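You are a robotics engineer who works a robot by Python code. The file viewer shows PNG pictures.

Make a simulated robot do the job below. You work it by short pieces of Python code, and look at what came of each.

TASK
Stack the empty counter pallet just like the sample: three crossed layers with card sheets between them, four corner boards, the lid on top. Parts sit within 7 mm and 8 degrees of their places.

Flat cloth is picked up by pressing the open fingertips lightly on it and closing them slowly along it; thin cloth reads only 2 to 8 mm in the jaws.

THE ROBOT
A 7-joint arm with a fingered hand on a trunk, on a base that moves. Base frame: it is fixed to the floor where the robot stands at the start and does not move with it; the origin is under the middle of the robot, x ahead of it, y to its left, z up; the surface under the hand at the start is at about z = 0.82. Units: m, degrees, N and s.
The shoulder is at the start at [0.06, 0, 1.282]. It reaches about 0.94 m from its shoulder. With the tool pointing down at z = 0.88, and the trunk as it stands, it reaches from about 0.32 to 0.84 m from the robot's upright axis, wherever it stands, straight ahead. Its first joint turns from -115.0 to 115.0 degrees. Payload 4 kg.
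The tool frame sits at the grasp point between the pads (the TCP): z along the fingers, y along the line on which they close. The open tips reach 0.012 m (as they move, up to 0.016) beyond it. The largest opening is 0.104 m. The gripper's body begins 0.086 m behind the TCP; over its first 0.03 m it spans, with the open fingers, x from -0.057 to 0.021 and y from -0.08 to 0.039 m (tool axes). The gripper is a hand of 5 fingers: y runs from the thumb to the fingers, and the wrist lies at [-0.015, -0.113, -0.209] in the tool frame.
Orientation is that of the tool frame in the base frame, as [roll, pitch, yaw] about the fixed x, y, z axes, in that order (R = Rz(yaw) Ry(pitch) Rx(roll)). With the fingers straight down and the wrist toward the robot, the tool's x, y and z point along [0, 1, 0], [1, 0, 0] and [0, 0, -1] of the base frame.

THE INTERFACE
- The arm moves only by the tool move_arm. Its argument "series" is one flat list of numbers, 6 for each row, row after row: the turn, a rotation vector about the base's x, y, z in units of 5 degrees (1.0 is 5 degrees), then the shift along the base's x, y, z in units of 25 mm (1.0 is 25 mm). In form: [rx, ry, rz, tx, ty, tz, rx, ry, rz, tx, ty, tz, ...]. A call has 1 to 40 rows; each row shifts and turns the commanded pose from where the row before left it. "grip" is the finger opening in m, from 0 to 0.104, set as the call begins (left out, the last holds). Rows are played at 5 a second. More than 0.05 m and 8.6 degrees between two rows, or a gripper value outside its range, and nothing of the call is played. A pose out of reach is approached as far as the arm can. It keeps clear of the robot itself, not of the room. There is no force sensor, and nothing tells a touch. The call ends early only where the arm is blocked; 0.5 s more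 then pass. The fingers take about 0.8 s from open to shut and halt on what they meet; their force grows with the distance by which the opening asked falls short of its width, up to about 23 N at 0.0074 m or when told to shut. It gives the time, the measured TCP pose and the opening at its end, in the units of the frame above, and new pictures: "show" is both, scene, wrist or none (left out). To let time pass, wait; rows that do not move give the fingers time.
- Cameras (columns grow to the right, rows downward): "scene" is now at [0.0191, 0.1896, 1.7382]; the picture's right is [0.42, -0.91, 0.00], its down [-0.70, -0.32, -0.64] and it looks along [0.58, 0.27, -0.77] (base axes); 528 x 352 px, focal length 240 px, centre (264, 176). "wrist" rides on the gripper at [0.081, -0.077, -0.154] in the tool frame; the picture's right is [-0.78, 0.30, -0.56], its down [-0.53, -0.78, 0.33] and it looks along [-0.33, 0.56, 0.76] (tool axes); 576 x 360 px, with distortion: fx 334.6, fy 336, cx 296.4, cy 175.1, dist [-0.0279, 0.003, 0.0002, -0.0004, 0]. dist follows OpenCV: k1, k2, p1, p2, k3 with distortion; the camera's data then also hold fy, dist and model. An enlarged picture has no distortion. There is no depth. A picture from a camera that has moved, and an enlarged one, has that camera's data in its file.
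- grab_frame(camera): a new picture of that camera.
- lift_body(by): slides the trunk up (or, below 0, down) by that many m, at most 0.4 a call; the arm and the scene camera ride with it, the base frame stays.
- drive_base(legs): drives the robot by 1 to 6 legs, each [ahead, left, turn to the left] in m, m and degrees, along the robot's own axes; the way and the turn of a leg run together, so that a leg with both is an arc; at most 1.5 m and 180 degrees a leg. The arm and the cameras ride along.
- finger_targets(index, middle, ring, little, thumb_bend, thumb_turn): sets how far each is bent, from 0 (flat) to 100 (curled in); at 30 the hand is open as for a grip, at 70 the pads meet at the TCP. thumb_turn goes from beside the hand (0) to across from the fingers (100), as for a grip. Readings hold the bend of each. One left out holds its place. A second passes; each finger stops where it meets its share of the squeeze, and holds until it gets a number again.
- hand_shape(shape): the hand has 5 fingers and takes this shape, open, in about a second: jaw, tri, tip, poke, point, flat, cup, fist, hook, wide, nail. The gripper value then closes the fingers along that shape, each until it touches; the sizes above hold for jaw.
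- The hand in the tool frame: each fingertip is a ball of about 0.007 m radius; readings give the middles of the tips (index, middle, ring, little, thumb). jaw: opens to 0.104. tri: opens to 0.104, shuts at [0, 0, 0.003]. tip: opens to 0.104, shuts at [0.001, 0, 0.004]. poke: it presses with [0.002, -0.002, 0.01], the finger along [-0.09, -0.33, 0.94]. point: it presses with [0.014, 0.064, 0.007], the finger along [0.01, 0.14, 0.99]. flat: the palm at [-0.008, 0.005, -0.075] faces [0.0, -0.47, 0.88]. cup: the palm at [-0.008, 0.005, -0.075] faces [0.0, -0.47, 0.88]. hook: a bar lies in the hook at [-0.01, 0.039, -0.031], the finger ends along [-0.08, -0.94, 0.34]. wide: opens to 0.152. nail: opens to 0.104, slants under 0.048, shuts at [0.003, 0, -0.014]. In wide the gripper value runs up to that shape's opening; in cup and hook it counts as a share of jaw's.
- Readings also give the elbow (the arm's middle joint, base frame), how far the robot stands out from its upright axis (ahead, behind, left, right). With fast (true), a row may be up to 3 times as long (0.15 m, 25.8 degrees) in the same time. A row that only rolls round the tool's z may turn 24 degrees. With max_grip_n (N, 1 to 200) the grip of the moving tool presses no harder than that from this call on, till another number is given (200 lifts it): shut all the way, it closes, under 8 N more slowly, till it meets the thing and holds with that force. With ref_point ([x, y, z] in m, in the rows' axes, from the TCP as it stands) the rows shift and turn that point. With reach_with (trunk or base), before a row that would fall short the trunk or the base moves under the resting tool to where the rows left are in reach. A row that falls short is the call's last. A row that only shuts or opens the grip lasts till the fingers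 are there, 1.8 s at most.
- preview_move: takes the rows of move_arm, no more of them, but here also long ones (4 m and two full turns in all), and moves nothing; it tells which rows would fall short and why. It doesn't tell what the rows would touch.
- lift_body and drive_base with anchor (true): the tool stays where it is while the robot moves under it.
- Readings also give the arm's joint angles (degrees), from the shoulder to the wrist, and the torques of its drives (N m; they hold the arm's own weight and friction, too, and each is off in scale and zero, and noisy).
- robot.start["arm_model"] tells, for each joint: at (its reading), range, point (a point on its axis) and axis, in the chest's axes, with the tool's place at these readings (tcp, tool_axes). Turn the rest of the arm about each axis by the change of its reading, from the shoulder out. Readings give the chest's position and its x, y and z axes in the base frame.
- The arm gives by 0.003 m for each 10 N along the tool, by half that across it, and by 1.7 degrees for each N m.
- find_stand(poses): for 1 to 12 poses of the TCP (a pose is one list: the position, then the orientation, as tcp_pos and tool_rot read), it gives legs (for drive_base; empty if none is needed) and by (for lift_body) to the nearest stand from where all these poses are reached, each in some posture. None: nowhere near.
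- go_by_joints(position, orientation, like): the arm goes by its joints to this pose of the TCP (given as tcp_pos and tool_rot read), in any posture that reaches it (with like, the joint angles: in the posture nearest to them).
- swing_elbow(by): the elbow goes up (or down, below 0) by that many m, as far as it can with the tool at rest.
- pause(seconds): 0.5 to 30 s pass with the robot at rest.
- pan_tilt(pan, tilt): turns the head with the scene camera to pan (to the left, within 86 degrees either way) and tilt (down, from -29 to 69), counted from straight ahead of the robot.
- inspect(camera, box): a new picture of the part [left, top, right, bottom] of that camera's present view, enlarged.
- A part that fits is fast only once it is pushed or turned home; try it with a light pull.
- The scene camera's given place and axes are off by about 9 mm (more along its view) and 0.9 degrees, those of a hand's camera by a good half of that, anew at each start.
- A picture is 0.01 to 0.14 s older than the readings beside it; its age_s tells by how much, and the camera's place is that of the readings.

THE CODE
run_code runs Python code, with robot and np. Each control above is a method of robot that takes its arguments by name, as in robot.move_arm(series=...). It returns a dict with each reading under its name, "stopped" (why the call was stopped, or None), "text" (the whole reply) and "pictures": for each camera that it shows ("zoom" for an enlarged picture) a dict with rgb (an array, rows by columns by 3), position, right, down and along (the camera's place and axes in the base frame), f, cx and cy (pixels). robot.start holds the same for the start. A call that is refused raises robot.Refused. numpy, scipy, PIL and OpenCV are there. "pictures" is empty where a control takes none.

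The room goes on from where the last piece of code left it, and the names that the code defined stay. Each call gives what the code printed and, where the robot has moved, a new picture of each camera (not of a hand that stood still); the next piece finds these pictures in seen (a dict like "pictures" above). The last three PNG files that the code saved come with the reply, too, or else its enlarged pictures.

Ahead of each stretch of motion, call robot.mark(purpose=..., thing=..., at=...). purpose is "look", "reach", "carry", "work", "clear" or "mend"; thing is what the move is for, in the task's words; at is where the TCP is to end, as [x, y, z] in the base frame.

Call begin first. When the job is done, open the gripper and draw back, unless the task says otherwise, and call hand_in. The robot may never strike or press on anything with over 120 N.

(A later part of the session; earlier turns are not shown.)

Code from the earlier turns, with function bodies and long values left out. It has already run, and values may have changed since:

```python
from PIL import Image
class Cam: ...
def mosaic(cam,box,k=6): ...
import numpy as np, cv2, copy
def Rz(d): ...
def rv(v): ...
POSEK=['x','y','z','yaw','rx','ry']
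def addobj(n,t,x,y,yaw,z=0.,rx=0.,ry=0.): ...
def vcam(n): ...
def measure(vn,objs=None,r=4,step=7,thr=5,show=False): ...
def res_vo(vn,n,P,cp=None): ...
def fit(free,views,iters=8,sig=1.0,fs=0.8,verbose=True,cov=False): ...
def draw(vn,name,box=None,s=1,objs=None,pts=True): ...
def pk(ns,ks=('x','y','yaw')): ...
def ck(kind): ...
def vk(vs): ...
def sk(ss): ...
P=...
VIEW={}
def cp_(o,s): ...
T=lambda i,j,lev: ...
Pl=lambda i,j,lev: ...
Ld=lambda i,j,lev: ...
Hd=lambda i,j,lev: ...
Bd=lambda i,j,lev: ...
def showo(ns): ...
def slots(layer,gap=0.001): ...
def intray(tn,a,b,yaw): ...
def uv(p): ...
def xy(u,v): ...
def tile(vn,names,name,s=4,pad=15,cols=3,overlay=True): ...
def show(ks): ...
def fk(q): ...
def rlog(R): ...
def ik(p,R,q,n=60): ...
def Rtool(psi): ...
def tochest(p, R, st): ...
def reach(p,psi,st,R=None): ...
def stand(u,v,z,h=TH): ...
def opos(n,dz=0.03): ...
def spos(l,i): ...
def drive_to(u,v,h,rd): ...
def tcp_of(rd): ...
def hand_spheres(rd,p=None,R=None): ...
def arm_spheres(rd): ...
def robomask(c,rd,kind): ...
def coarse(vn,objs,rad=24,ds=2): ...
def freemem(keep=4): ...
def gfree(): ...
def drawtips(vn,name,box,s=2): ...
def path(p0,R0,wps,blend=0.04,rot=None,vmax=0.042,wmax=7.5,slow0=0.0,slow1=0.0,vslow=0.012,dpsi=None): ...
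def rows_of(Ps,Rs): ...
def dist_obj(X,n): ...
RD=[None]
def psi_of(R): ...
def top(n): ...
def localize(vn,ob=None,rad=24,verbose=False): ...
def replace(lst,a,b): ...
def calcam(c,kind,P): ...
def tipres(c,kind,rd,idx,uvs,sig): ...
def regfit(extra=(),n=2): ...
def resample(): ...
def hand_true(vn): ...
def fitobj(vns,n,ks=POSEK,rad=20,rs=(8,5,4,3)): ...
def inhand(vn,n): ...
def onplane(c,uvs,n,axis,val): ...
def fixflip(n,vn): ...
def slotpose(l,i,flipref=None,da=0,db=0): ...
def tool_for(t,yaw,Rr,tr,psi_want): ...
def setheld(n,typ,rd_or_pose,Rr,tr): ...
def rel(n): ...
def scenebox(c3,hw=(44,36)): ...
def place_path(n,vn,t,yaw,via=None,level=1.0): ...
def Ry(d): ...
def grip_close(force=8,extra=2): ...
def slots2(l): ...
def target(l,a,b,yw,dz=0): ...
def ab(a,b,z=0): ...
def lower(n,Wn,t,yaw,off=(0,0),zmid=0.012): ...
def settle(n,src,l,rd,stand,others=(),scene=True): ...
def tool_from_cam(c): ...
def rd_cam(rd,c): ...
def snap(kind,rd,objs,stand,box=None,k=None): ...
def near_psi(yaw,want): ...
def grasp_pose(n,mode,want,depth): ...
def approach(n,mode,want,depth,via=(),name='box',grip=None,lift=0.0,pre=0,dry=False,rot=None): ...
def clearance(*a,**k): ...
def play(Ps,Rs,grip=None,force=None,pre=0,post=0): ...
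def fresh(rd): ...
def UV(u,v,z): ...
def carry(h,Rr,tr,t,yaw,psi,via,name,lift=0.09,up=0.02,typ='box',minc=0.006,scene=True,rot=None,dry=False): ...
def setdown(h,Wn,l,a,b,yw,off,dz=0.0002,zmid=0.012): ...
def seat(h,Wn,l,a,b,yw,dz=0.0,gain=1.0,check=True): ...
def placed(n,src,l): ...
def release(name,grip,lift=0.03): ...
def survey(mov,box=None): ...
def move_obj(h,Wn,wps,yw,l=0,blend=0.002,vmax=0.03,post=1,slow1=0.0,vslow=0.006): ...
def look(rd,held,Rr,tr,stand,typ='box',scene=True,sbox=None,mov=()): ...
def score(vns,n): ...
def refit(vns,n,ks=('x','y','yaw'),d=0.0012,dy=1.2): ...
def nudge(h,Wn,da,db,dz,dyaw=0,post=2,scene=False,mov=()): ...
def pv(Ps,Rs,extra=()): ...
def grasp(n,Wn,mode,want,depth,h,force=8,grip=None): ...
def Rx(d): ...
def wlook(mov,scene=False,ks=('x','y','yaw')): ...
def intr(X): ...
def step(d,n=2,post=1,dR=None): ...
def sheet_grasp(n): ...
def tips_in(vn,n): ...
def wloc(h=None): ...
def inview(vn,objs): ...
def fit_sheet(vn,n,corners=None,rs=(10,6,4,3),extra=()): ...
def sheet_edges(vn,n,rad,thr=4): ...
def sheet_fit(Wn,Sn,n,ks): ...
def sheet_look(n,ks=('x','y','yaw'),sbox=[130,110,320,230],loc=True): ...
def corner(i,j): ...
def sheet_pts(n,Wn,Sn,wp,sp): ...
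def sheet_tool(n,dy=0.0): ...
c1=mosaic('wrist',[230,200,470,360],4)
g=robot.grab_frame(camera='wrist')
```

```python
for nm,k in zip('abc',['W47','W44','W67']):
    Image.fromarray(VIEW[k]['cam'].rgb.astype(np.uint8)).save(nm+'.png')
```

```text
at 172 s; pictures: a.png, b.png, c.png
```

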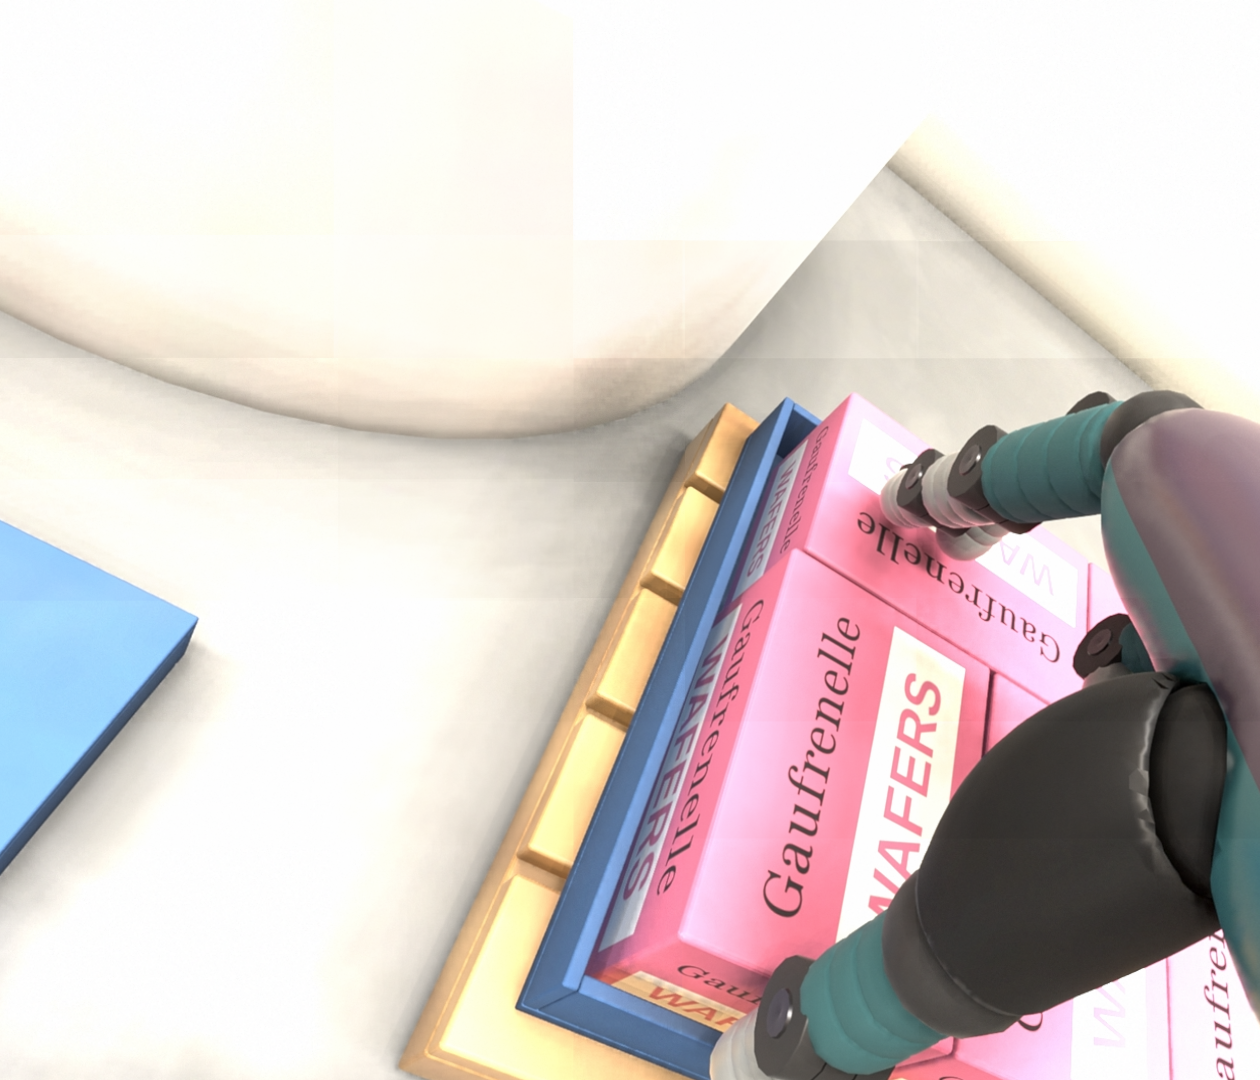

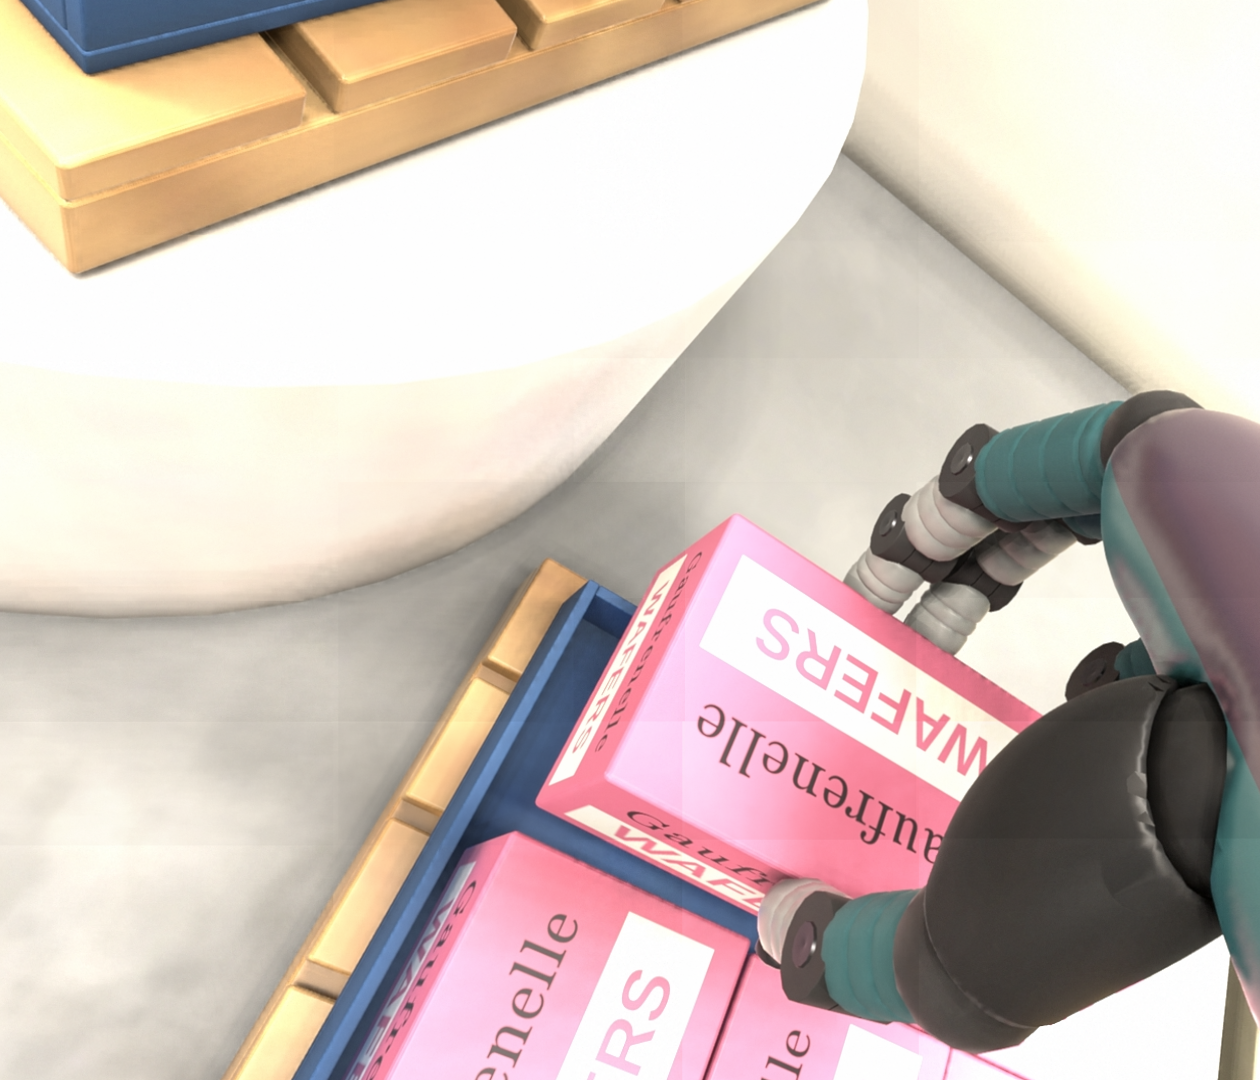

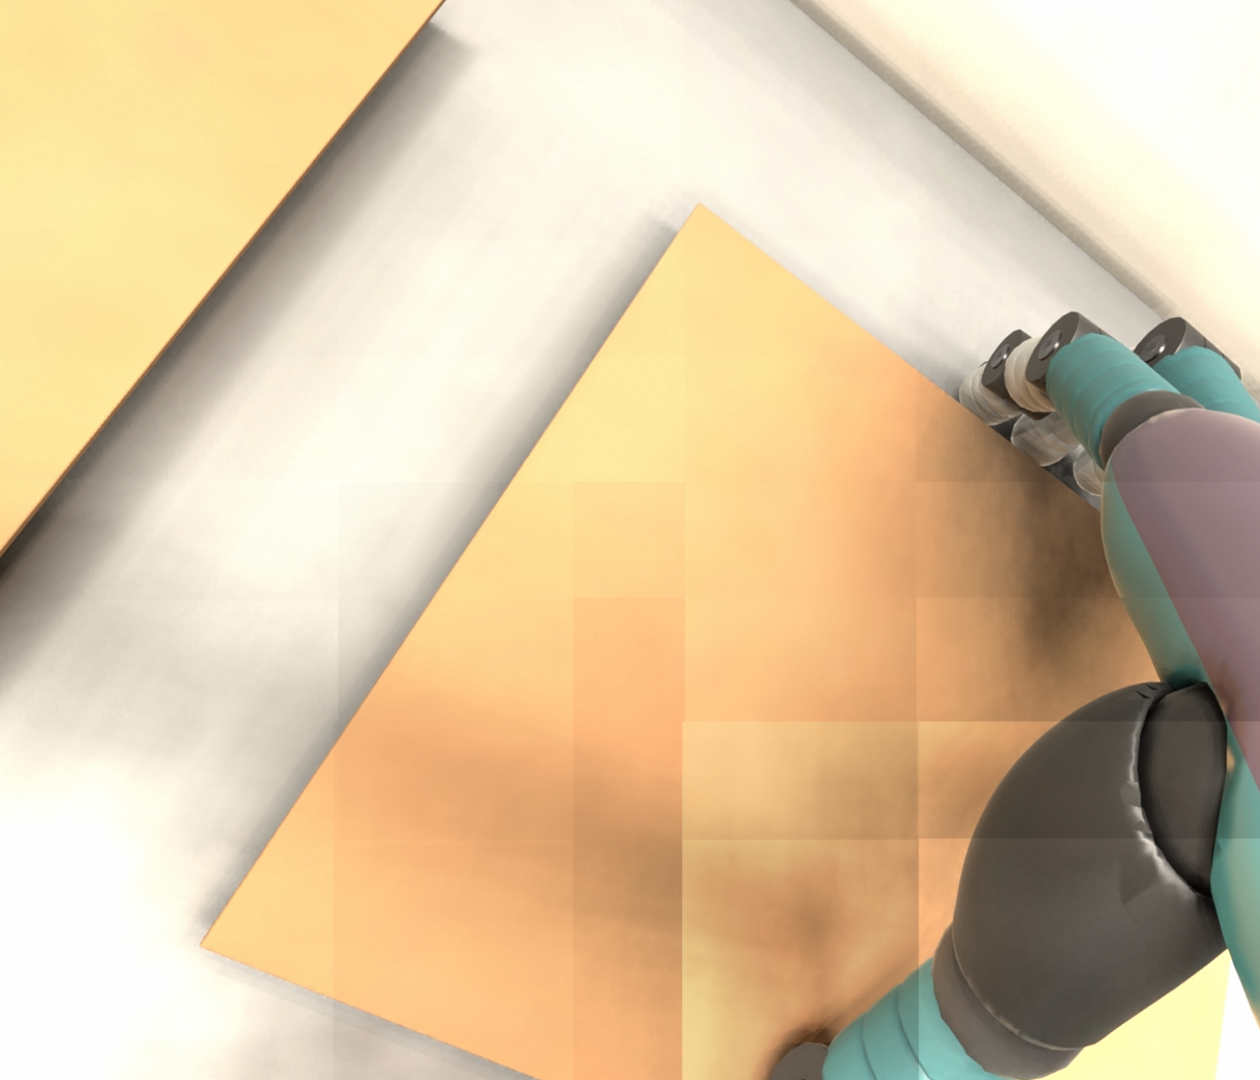

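```python
def toolcam(vn):
    p,R=hand_true(vn); c=vcam(vn); return c,p,R
def pin(vn,uv,xpl):
    c,p,R=toolcam(vn); d=np.array(c.ray(np.array(uv,float))).reshape(3); o=R.T@(c.pos-p); d=R.T@d
    return o+d*(xpl-o[0])/d[0]
def ptool(vn,q):
    c,p,R=toolcam(vn); return c.proj(R@np.array(q)+p)[0]
for vn,pins in (('W47',dict(dip=(915,474),pip=(971,461),ip=(779,1011))),('W44',dict(dip=(889,522),pip=(961,460),ip=(805,944))),('W67',dict(dip=(1000,356),pip=(1050,346),ip=(790,1120))),('W71',dict(dip=(1000,356),pip=(1050,346),ip=(841,1040)))):
    ft=np.array(VIEW[vn]['rd']['fingertips']); print(vn,'tip px',ptool(vn,ft[0]).round(),ptool(vn,ft[4]).round())
    for off in (0.006,0.008):
        D=pin(vn,pins['dip'],ft[0,0]+off); Pp=pin(vn,pins['pip'],ft[0,0]+off); I=pin(vn,pins['ip'],ft[4,0]+off+0.001)
        f=lambda a,b:(round(np.linalg.norm((a-b)[1:])*1000,1),round(np.degrees(np.arctan2(a[1]-b[1],a[2]-b[2])),1))
        print('  off',off,'tip',ft[0]*1000,'DIP',(D*1000).round(1),'PIP',(Pp*1000).round(1),'dist',f(ft[0],D),'mid',f(D,Pp),'| thumb',ft[4]*1000,'IP',(I*1000).round(1),f(ft[4],I))
```

```text
W47 tip px [912. 497.] [ 762. 1068.]
  off 0.006 tip [ 8.3 57.3  2.6] DIP [14.3 54.8 -7.7] PIP [ 14.3  47.  -30.3] dist (np.float64(10.6), np.float64(13.7)) mid (np.float64(23.9), np.float64(19.0)) | thumb [ -0.5 -59.9   1.3] IP [  6.5 -52.9 -11.6] (np.float64(14.7), np.float64(-28.5))
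  off 0.008 tip [ 8.3 57.3  2.6] DIP [ 16.3  51.2 -12.1] PIP [ 16.3  43.6 -34.1] dist (np.float64(15.9), np.float64(22.6)) mid (np.float64(23.2), np.float64(19.0)) | thumb [ -0.5 -59.9   1.3] IP [  8.5 -53.5 -15.4] (np.float64(17.9), np.float64(-21.0))
W44 tip px [872. 590.] [800. 921.]
  off 0.006 tip [ 9.  31.5  4.3] DIP [15.  42.1 -5.2] PIP [ 15.   48.2 -27.5] dist (np.float64(14.2), np.float64(-48.3)) mid (np.float64(23.1), np.float64(-15.2)) | thumb [  0.4 -36.    3.4] IP [  7.4 -42.9 -14.5] (np.float64(19.2), np.float64(21.2))
  off 0.008 tip [ 9.  31.5  4.3] DIP [17.  38.8 -9.7] PIP [ 17.   44.7 -31.4] dist (np.float64(15.8), np.float64(-27.7)) mid (np.float64(22.5), np.float64(-15.2)) | thumb [  0.4 -36.    3.4] IP [  9.4 -43.8 -18.4] (np.float64(23.1), np.float64(19.6))
W67 tip px [992. 392.] [ 747. 1262.]
  off 0.006 tip [  6.1  82.3 -14.3] DIP [ 12.1  82.9 -23.9] PIP [ 12.1  73.  -43. ] dist (np.float64(9.6), np.float64(-3.3)) mid (np.float64(21.5), np.float64(27.3)) | thumb [  1.3 -83.9 -16.3] IP [  8.3 -67.  -28.2] (np.float64(20.7), np.float64(-54.7))
  off 0.008 tip [  6.1  82.3 -14.3] DIP [ 14.1  78.6 -27.7] PIP [ 14.1  69.  -46.3] dist (np.float64(13.9), np.float64(15.4)) mid (np.float64(20.9), np.float64(27.3)) | thumb [  1.3 -83.9 -16.3] IP [ 10.3 -67.2 -31.8] (np.float64(22.7), np.float64(-47.1))
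W71 tip px [994. 390.] [ 822. 1112.]
  off 0.006 tip [  5.9  83.1 -14.6] DIP [ 11.9  83.3 -23.5] PIP [ 11.9  73.4 -42.6] dist (np.float64(8.9), np.float64(-1.2)) mid (np.float64(21.6), np.float64(27.3)) | thumb [-12.  -62.7  -1.9] IP [ -5.  -53.3 -12.9] (np.float64(14.5), np.float64(-40.6))
  off 0.008 tip [  5.9  83.1 -14.6] DIP [ 13.9  79.  -27.3] PIP [ 13.9  69.4 -45.9] dist (np.float64(13.3), np.float64(17.8)) mid (np.float64(21.0), np.float64(27.3)) | thumb [-12.  -62.7  -1.9] IP [ -3.  -53.8 -16.2] (np.float64(16.9), np.float64(-31.9))
at 172 s; pictures: none, as the robot has not moved
```

```python
am=robot.start['arm_model']; print(am)
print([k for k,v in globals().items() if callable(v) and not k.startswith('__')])
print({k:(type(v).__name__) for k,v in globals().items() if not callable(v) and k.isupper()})
```

```text
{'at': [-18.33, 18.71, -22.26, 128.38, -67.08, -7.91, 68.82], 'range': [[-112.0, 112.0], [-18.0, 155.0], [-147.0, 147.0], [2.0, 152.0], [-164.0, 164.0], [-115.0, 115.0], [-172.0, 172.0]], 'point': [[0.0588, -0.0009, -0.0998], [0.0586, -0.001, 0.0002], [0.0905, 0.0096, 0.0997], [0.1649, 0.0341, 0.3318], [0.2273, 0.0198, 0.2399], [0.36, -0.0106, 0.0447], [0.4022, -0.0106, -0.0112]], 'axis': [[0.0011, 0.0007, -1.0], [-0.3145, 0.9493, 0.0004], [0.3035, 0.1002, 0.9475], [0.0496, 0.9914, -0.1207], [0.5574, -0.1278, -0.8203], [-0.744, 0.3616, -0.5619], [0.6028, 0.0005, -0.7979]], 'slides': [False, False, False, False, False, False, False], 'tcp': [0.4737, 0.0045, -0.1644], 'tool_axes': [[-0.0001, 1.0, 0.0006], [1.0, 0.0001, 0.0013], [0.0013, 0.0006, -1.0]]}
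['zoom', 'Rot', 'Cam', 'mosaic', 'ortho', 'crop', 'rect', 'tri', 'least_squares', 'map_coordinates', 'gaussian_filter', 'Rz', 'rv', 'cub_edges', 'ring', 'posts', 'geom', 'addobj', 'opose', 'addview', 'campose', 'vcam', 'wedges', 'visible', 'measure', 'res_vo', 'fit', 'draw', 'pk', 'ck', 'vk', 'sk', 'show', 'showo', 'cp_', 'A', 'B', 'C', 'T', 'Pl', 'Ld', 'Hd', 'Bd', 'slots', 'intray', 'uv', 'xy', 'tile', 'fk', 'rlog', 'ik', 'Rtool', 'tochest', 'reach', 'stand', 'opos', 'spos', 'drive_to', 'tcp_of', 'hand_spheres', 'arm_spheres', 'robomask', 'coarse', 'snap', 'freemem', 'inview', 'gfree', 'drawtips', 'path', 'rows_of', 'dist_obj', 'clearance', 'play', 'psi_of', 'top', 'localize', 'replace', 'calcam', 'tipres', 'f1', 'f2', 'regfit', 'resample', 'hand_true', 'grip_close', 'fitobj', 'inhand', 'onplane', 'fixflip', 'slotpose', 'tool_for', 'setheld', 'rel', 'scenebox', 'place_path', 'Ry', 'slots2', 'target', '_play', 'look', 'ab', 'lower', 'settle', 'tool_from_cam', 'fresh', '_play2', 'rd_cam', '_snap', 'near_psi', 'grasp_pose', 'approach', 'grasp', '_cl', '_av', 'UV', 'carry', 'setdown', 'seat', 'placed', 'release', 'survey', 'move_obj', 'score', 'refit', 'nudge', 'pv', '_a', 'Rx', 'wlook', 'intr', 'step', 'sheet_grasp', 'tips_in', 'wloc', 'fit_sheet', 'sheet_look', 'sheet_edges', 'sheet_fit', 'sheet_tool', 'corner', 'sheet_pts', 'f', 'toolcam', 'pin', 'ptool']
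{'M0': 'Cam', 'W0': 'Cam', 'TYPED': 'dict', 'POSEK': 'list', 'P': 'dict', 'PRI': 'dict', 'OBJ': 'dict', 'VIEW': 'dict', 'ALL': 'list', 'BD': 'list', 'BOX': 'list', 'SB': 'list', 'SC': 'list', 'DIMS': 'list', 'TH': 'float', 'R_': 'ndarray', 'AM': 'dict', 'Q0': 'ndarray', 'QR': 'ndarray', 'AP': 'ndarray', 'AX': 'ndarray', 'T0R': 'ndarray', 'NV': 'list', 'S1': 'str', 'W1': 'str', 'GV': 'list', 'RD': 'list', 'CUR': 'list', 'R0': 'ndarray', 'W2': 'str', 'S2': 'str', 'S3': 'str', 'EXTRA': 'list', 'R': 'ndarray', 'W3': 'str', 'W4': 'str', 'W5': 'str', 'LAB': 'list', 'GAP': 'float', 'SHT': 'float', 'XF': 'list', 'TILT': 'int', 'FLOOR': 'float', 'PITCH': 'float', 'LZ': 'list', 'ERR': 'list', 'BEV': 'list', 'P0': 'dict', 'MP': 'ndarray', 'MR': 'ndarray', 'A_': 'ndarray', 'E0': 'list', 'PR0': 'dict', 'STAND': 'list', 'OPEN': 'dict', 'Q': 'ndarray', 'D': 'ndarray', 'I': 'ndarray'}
at 172 s; pictures: none, as the robot has not moved
```

```python
print(VIEW['W47']['rd']['fingertips'], VIEW['W44']['rd']['fingertips'])
def Rscoop(phi,g):
    f,g=np.radians(phi),np.radians(g); z=np.array([np.cos(g)*np.cos(f),np.cos(g)*np.sin(f),-np.sin(g)]); y=np.array([-np.sin(g)*np.cos(f),-np.sin(g)*np.sin(f),-np.cos(g)])
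    return np.c_[np.cross(y,z),y,z]
def ikb(p,R,q,rd=None):
    rd=rd or RD[0]; Q=np.array(rd['chest axes']).T; c0=np.array(rd['chest position'])
    return ik(Q.T@(p-c0),Q.T@R,q,200)
print(uv(np.array([P['s2b.x'],P['s2b.y']])), uv(np.array([P['tray.x'],P['tray.y']])))
q=np.array(RD[0]['joint angles']); q[6]-=180
zt=P['zt']
for nm,p,g in [('start',UV(0.855,0.497,zt+0.05),42),('end',UV(0.925,0.497,zt+0.07),22),('back',UV(0.62,0.45,1.05),22),('mid',UV(0.60,0.2,1.05),22),('mid2',UV(0.60,0.0,1.03),22),('pal',UV(0.636,-0.075,0.94),20)]:
    r=ikb(p,Rscoop(17,g),q); print(nm,r); q=r[0]
```

```text
[[0.0083, 0.0573, 0.0026], [-0.0083, 0.0596, 0.0042], [-0.0247, -0.0068, -0.0553], [-0.0369, -0.0092, -0.062], [-0.0005, -0.0599, 0.0013]] [[0.009, 0.0315, 0.0043], [-0.0081, 0.0314, 0.0041], [-0.0248, -0.0037, -0.0657], [-0.0368, -0.0055, -0.0716], [0.0004, -0.036, 0.0034]]
[0.8917 0.4975] [ 0.719  -0.0749]
start (array([ -19.8511,   82.4917,    4.2805,   28.1693,   -9.3446,   59.2013, -155.6862]), np.float64(0.00011005459815213609))
end (array([ -21.4715,   84.5556,   -2.1298,   27.4889,  -14.1921,   39.6971, -149.3009]), np.float64(5.455604508596665e-05))
back (array([ -50.7508,   25.4474,  -23.3479,  113.8237,  -21.3441,   16.8275, -128.9083]), np.float64(3.35854849862553e-06))
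mid (array([  36.5629,   17.0951,   28.9247,  126.8483,  -19.5979,    7.7982, -172.    ]), np.float64(0.0001544395006863618))
mid2 (array([  90.7745,   52.7445,   68.681 ,  110.8873,  -62.6976,   29.9907, -172.    ]), np.float64(0.00018523545508030217))
pal (array([  91.6622,   86.1085,   77.5004,   95.5394,  -89.8411,   44.2011, -172.    ]), np.float64(0.017461463998704952))
at 172 s; pictures: none, as the robot has not moved
```

```python
FAX=np.array([0,0.603,0.797])
def prev(poses,verbose=True):
    p,R=tcp_of(RD[0]); rows=[]
    for p2,R2 in poses:
        rows+=list(np.degrees(rlog(R2@R.T))/5)+list((p2-p)/0.025); p,R=p2,R2
    t=robot.preview_move(series=[float(x) for x in rows])['text'].split('fingertips')[0]
    if verbose: print(t[:900])
    return t
p0,R0=tcp_of(RD[0])
def roll_poses(pa,Ra,pb,Rb,sgn,n=4,bump=np.zeros(3)):
    # turn by about 180 deg round the flange axis (sign sgn), the rest spread evenly
    out=[]; Rm=Ra@rv(FAX*180*sgn); w=np.degrees(rlog(Rb@Rm.T))
    for s in np.linspace(0,1,n+1)[1:]: out.append((pa+(pb-pa)*s+bump*np.sin(np.pi*s),rv(w*s)@Ra@rv(FAX*180*sgn*s)))
    return out
A1=[(p0+[0,0,0.06],R0)]+roll_poses(p0+[0,0,0.06],R0,UV(0.85,0.497,zt+0.12),Rscoop(17,42),-1)+[(UV(0.855,0.497,zt+0.05),Rscoop(17,42)),(UV(0.925,0.497,zt+0.07),Rscoop(17,22))]
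prev(A1)
for g,zz,um in [(22,1.05,0.6),(10,1.05,0.6),(0,1.05,0.6),(10,1.0,0.56)]:
    B1=[(UV(0.66,0.46,zz),Rscoop(17,g)),(UV(um,0.3,zz),Rscoop(17,g)),(UV(um,0.1,zz),Rscoop(17,g)),(UV(um,-0.04,zz),Rscoop(17,g)),(UV(0.636,-0.075,0.94),Rscoop(17,20))]
    print(g,zz); prev(A1+B1)
```

```text
every row is in reach

22 1.05
would fall short: row 12 (row 12: joint 7 at its end (1 is at the shoulder); short by 0.061 m and 1.0 degrees; another posture of the arm reaches the last pose; with reach_with the robot looks for a place from which the rows are in reach)

10 1.05
every row is in reach

0 1.05
every row is in reach

10 1.0
every row is in reach
at 172 s; pictures: scene, wrist
```

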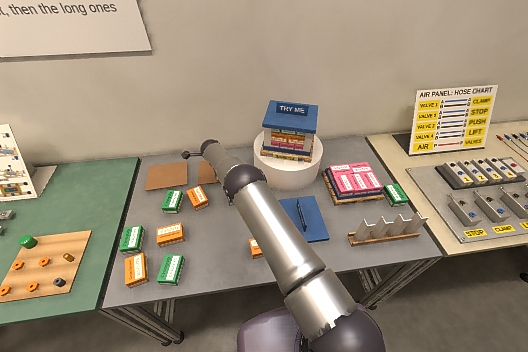

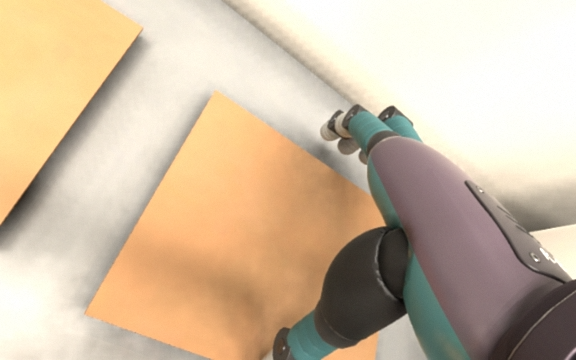

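```python
FT=np.array([0,0.0585,0.0034])
def scoop_pose(n,back,h,g=42,F=FT):
    """tool pose with the fingertip middles 'back' in front of the sheet's near edge and h over the table"""
    R=Rscoop(P[n+'.yaw'],g); f=np.array([P[n+'.x'],P[n+'.y'],P['zt']+h])+Rz(P[n+'.yaw'])@np.array([-P['sa']/2-back,0,0]); return f-R@F,R
def roll_path(pa,Ra,pb,Rb,sgn,ctrl,n=25,r0=2,r1=1):
    # Bezier through ctrl points for the wrist-side shift; roll round the flange axis
    from math import comb
    pts=[pa]+list(ctrl)+[pb]; m=len(pts)-1; Rm=Ra@rv(FAX*180*sgn); w=np.degrees(rlog(Rb@Rm.T)); Ps=[];Rs=[]
    for i in range(n+1):
        t=i/n; Ps.append(sum(comb(m,k)*t**k*(1-t)**(m-k)*pts[k] for k in range(m+1)))
        s=np.clip((i-r0)/(n-r0-r1),0,1); Rs.append(rv(w*s)@Ra@rv(FAX*180*sgn*s))
    return np.array(Ps),Rs
p0,R0=hand_true('W71'); pb,Rb=scoop_pose('s2b',0.014,0.05); print(uv(pb[:2]),pb[2]-zt)
Ps,Rs=roll_path(p0,R0,pb,Rb,-1,[p0+UV(-0.03,0,0.11),pb+UV(-0.02,0,0.04)],n=26)
print(np.abs(np.array(rows_of(Ps,Rs))).max(0), np.linalg.norm(np.array(rows_of(Ps,Rs))[:,:3],axis=1).max()*5)
print(clearance(Ps[2:],Rs[2:],RD[0])); pv(Ps,Rs)
q=np.array(RD[0]['joint angles'])
for p,R in zip(Ps,Rs):
    q,e=ikb(p,R,q); S=hand_spheres(RD[0],p,R); 
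    print(np.round(q),round(e,4),np.round(uv(p[:2]),3),round(p[2]-zt,3),'low',round((S[:,2]-S[:,3]).min()-zt,3))
```

```text
[0.8421 0.4975] 0.09574901635204769
[0.9365 0.1205 1.5507 0.1329 0.0498 0.4882] 7.976880994096707
[('oA', (0.018, 20)), ('gB', (0.02, 24)), ('s2b', (0.032, 0)), ('gA', (0.073, 19))]
every row is in reach

[-21.  86.  -6.  28. -15.  34.  34.] 0.0002 [0.887 0.504] 0.026 low 0.019
[-21.  83.  -6.  31. -15.  34.  35.] 0.0 [0.883 0.504] 0.038 low 0.032
[-21.  81.  -6.  34. -15.  33.  35.] 0.0 [0.88  0.504] 0.05 low 0.043
[-21.  80.  -4.  33. -16.  36.  27.] 0.0 [0.876 0.504] 0.06 low 0.056
[-21.  80.  -2.  32. -18.  38.  18.] 0.0 [0.873 0.504] 0.069 low 0.067
[-21.  79.  -0.  31. -19.  41.  10.] 0.0 [0.869 0.504] 0.078 low 0.071
[-21.  79.   2.  30. -20.  43.   2.] 0.0 [0.866 0.503] 0.086 low 0.075
[-21.  79.   3.  29. -20.  45.  -6.] 0.0 [0.863 0.503] 0.092 low 0.077
[-21.  78.   5.  28. -21.  47. -14.] 0.0 [0.86  0.503] 0.098 low 0.078
[-21.  78.   6.  28. -22.  49. -22.] 0.0 [0.856 0.502] 0.104 low 0.078
[-21.  78.   7.  28. -23.  51. -30.] 0.0 [0.854 0.502] 0.108 low 0.077
[-21.  77.   9.  28. -23.  52. -37.] 0.0 [0.851 0.502] 0.112 low 0.076
[-21.  77.  10.  29. -24.  53. -45.] 0.0 [0.848 0.501] 0.115 low 0.074
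[-20.  76.  11.  30. -25.  54. -53.] 0.0 [0.846 0.501] 0.117 low 0.071
[-20.  76.  12.  31. -26.  54. -60.] 0.0 [0.844 0.501] 0.119 low 0.069
[-20.  75.  13.  32. -26.  55. -68.] 0.0 [0.842 0.5  ] 0.12 low 0.066
[-19.  75.  15.  33. -27.  55. -75.] 0.0 [0.84 0.5 ] 0.12 low 0.063
[-19.  74.  16.  35. -28.  56. -83.] 0.0 [0.839 0.499] 0.12 low 0.06
[-18.  74.  17.  36. -29.  56. -90.] 0.0 [0.837 0.499] 0.119 low 0.057
[-18.  74.  19.  37. -30.  57. -98.] 0.0 [0.837 0.499] 0.118 low 0.055
[ -17.   73.   20.   38.  -30.   57. -106.] 0.0 [0.836 0.498] 0.116 low 0.052
[ -16.   73.   21.   39.  -31.   58. -114.] 0.0 [0.836 0.498] 0.114 low 0.049
[ -15.   74.   23.   39.  -32.   58. -122.] 0.0 [0.837 0.498] 0.111 low 0.046
[ -15.   74.   24.   39.  -33.   59. -130.] 0.0 [0.837 0.498] 0.108 low 0.044
[ -14.   74.   25.   39.  -33.   60. -138.] 0.0 [0.838 0.498] 0.104 low 0.041
[ -13.   75.   27.   38.  -34.   61. -147.] 0.0 [0.84  0.498] 0.1 low 0.037
[ -13.   76.   27.   37.  -34.   61. -147.] 0.0001 [0.842 0.498] 0.096 low 0.033
at 172 s; pictures: scene, wrist
```

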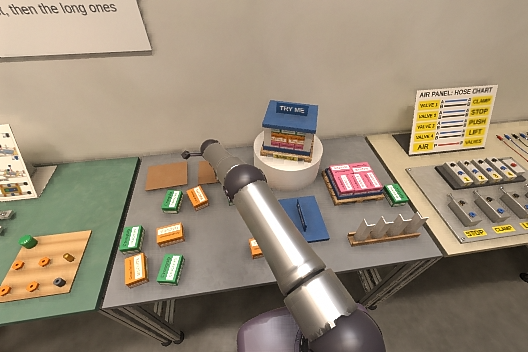

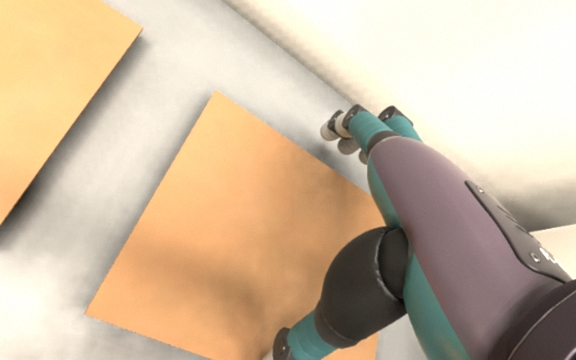

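```python
pb,Rb=scoop_pose('s2b',0.014,0.07)
Ps,Rs=roll_path(p0,R0,pb,Rb,-1,[p0+UV(-0.03,0,0.12),pb+UV(-0.01,0,0.04)],n=26)
print(clearance(Ps[2:],Rs[2:],RD[0]))
robot.mark(purpose='mend',thing='card sheet',at=[float(x) for x in scoop_pose('s2b',0.002,0.007)[0]])
rd=play(Ps,Rs); rd=robot.hand_shape(shape='tri'); RD[0]=rd
print(rd['fingertips'],rd['elbow'],rd['joint angles'],rd['gripper_width'])
```

```text
[('gB', (0.029, 24)), ('oA', (0.034, 21)), ('s2b', (0.035, 0)), ('wall', (0.073, 0))]
t 177.9 rows 26 err mm [ 0.  -0.6  1.4] deg [-0.41 -0.02 -0.03] open 0.1325 q [-13.3, 73.2, 25.2, 38.3, -31.9, 62.6, -147.7]
[[0.009, 0.0592, 0.0011], [-0.0089, 0.0605, 0.0041], [-0.0244, -0.0058, -0.0502], [-0.0366, -0.0083, -0.056], [-0.0008, -0.0587, 0.0006]] [0.3484, 0.4707, 1.2735] [-13.3, 73.3, 25.2, 38.3, -31.8, 62.6, -147.6] 0.0976
at 179 s; pictures: scene, wrist
```

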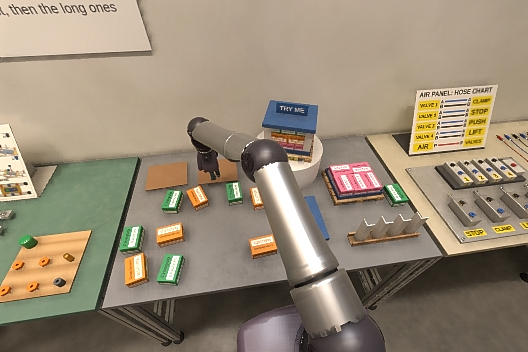

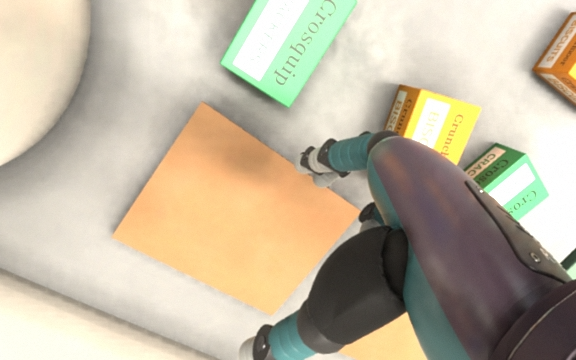

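```python
Wn,Sn=sheet_look('s2b',POSEK)
def tips_w(vn):
    p,R=hand_true(vn); return np.array(VIEW[vn]['rd']['fingertips'])@R.T+p
print(tips_in(Wn,'s2b')); print('tip heights',((tips_w(Wn)[:,2]-zt)*1000).round(1)); p,R=hand_true(Wn); print(p-tcp_of(RD[0])[0], np.degrees(rlog(R@Rb.T)))
draw(Wn,'a.png'); draw(Sn,'b.png')
```

```text
S74 coarse (array([ 0, -1]), np.float64(0.92)) corr [-0.03 -0.26  0.38 -0.03  0.01 -0.01]
W73 coarse (array([-4,  4]), np.float64(0.77)) corr [ 0.65 -0.91  0.49  0.07  0.06 -0.01]
s2b [(118, np.float64(0.21), [0, 1, 2, 3]), (29, np.float64(0.84), [2, 3])] [0.707, 0.7359, 0.012, 16.879, 0.1114, 0.0427] sd [0.0001, 0.0001, 0.0003, 0.0857, 0.2251, 0.1543]
[[-89.2  -9.7  61.8]
 [-87.8   8.2  58.7]
 [-83.5  24.4 144.1]
 [-86.1  36.7 149.8]
 [-10.4   0.7 149.5]]
tip heights [ 73.8  70.7 156.2 161.8 161.4]
[-0.0007 -0.0005  0.0013] [-0.4145  0.0521 -0.1404]
at 186 s; pictures: a.png, b.png
```

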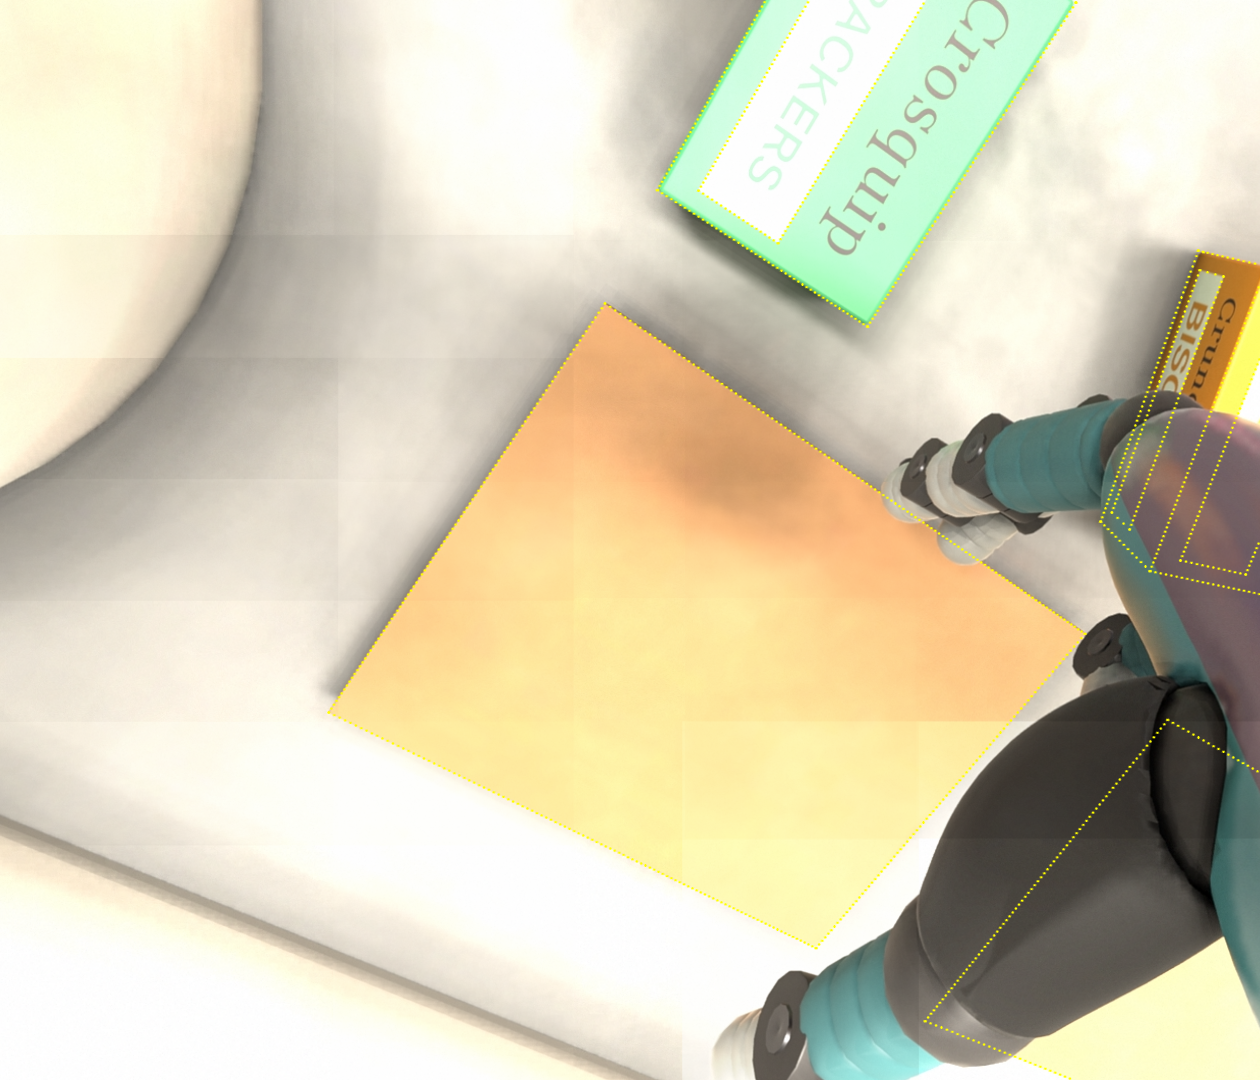

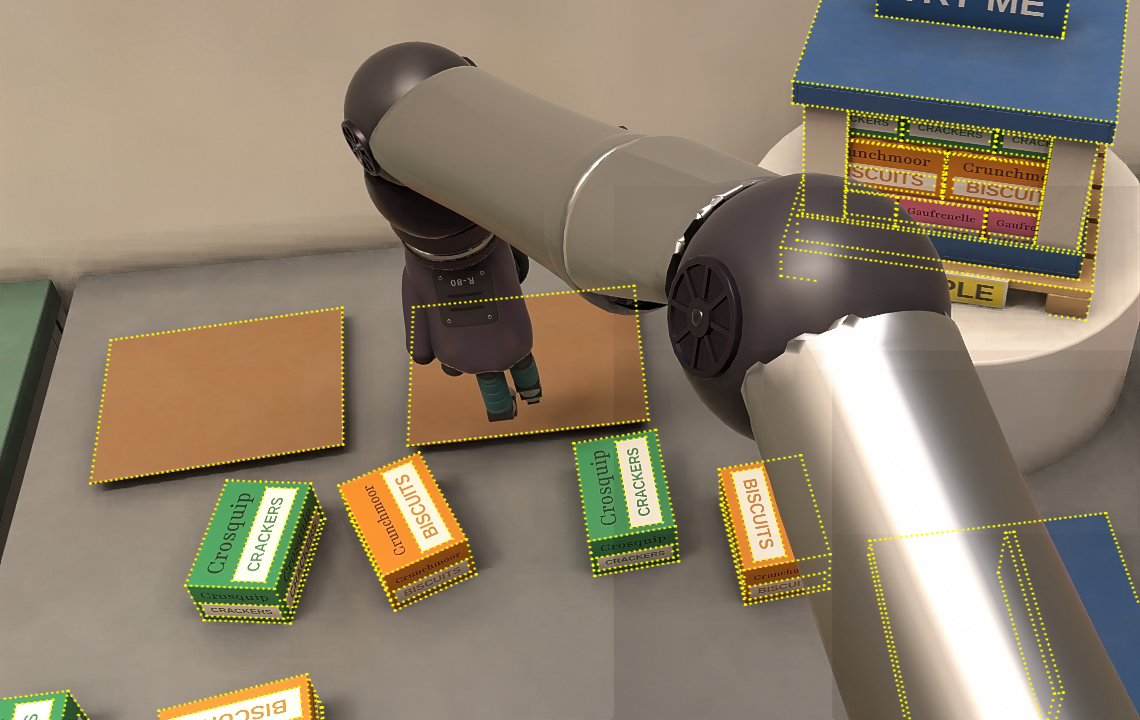

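```python
p0,R0=hand_true(Wn); Fm=np.array([0,0.060,0.0041])
pa,Ra=scoop_pose('s2b',0.012,0.012,F=Fm); pb,Rb=scoop_pose('s2b',0.003,0.0072,F=Fm)
Ps,Rs=path(p0,R0,[pa,(pb,Rb)],blend=0.004,rot=(0,1),slow1=0.02,vslow=0.007)
print(len(Ps),clearance(Ps,Rs,RD[0],skip=['s2b']))
robot.mark(purpose='reach',thing='card sheet',at=[float(x) for x in pb])
rd=play(Ps,Rs,post=1)
Wn,Sn=sheet_look('s2b',POSEK)
print(rd['fingertips']); print(tips_in(Wn,'s2b')); print('tip heights',((tips_w(Wn)[:,2]-zt)*1000).round(1))
draw(Wn,'a.png'); draw(Sn,'b.png')
```

```text
8 [('gB', (0.013, 6)), ('oA', (0.038, 7)), ('gA', (0.097, 7)), ('Stray', (0.1, 7))]
t 187.8 rows 8 err mm [-1.8 -1.2 -1. ] deg [0.04 0.22 0.32] open 0.0956 q [-14.4, 82.0, 24.9, 30.9, -32.0, 60.3, -150.0]
S76 coarse (array([ 0, -1]), np.float64(0.91)) corr [ 0.02 -0.24  0.33 -0.03  0.01 -0.01]
W75 coarse (array([1, 8]), np.float64(0.92)) corr [-0.1  -1.22 -0.08  0.08 -0.01 -0.01]
s2b [(60, np.float64(0.17), [0, 1, 3])] [0.6826, 0.7282, 0.0813, 16.565, -7.4403, 24.7232] sd [0.0105, 0.0033, 0.0252, 0.0924, 2.0865, 7.1398]
[[0.009, 0.0584, 0.0033], [-0.0088, 0.0595, 0.004], [-0.0253, -0.0077, -0.0548], [-0.0364, -0.0079, -0.0624], [-0.0006, -0.0599, 0.0006]]
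[[-13.8  -9.3 -87.9]
 [-13.7   8.5 -89.2]
 [-51.2  24.8  -8.1]
 [-58.6  35.8  -5.8]
 [ 17.    1.   26.2]]
tip heights [  8.2   6.9  96.2 101.5  97.5]
at 193 s; pictures: scene, wrist, a.png, b.png
```

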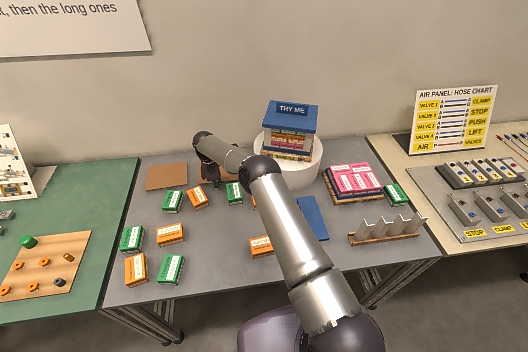

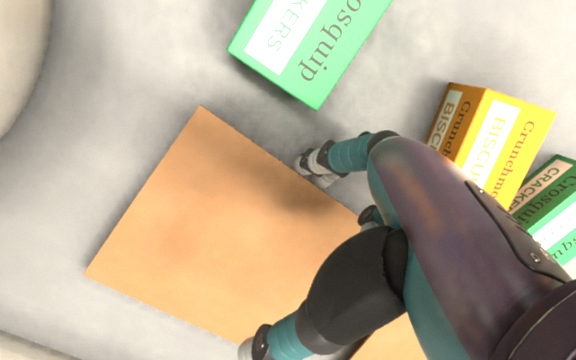

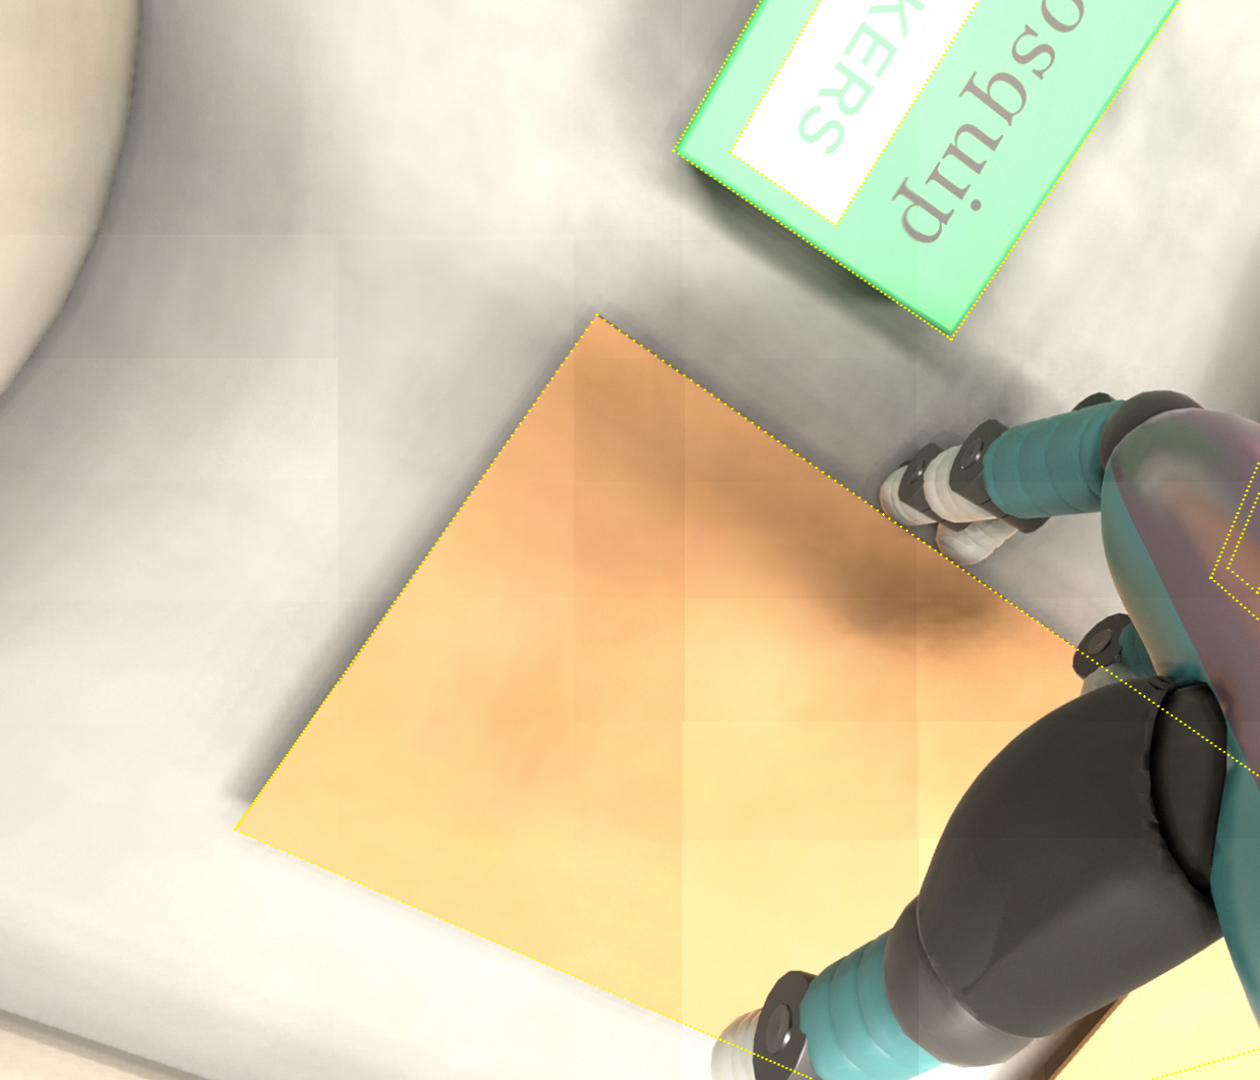

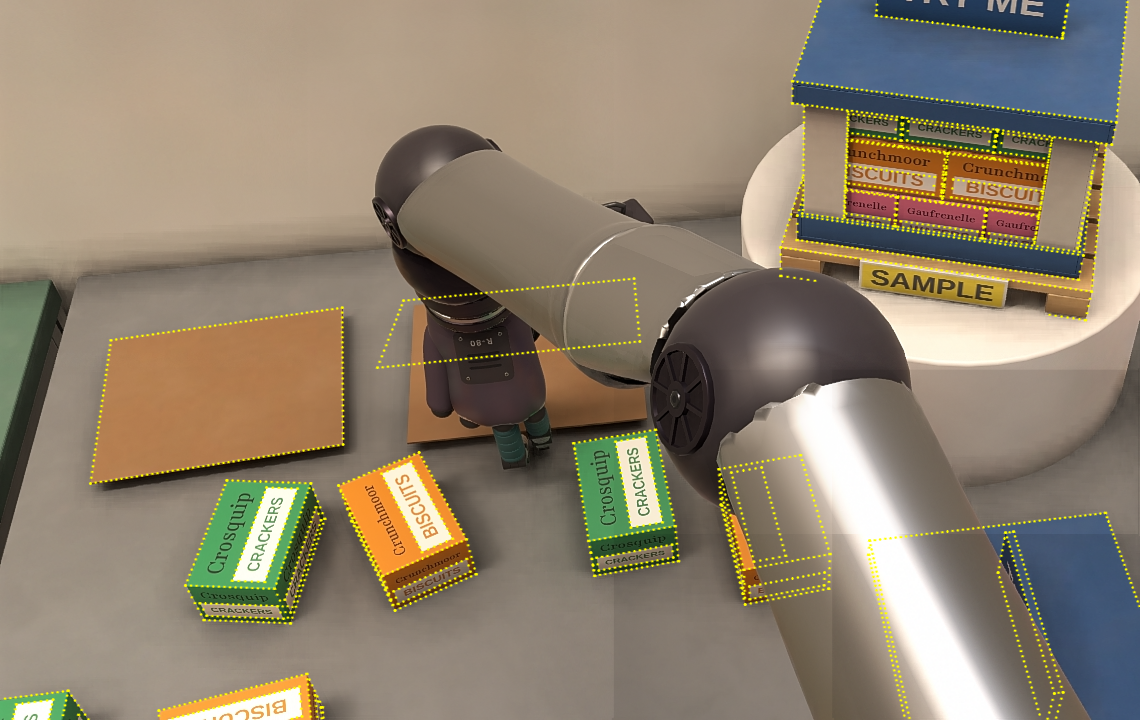

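```python
addobj('s2b','sheet',0.7085,0.7363,16.9,0.012,0,0)
sheet_fit(Wn,None,'s2b',('x','y','yaw')); print(tips_in(Wn,'s2b'), uv(np.array([P['s2b.x'],P['s2b.y']])))
c=mosaic('wrist',[270,130,366,190],6); Image.fromarray(c.rgb).resize((1152,720),Image.LANCZOS).save('a.png')
```

```text
s2b [(75, np.float64(0.4), [0, 1, 3])] [0.7087, 0.7364, 0.012, 16.4529, 0.0, 0.0] sd [0.0001, 0.0001, 0.0904]
[[-78.1 -10.   -3.8]
 [-78.6   7.8  -5.1]
 [-77.1  24.2  84.2]
 [-82.7  35.2  89.5]
 [ -0.6   0.5  85.5]] [0.8931 0.497 ]
at 195 s; pictures: a.png
```

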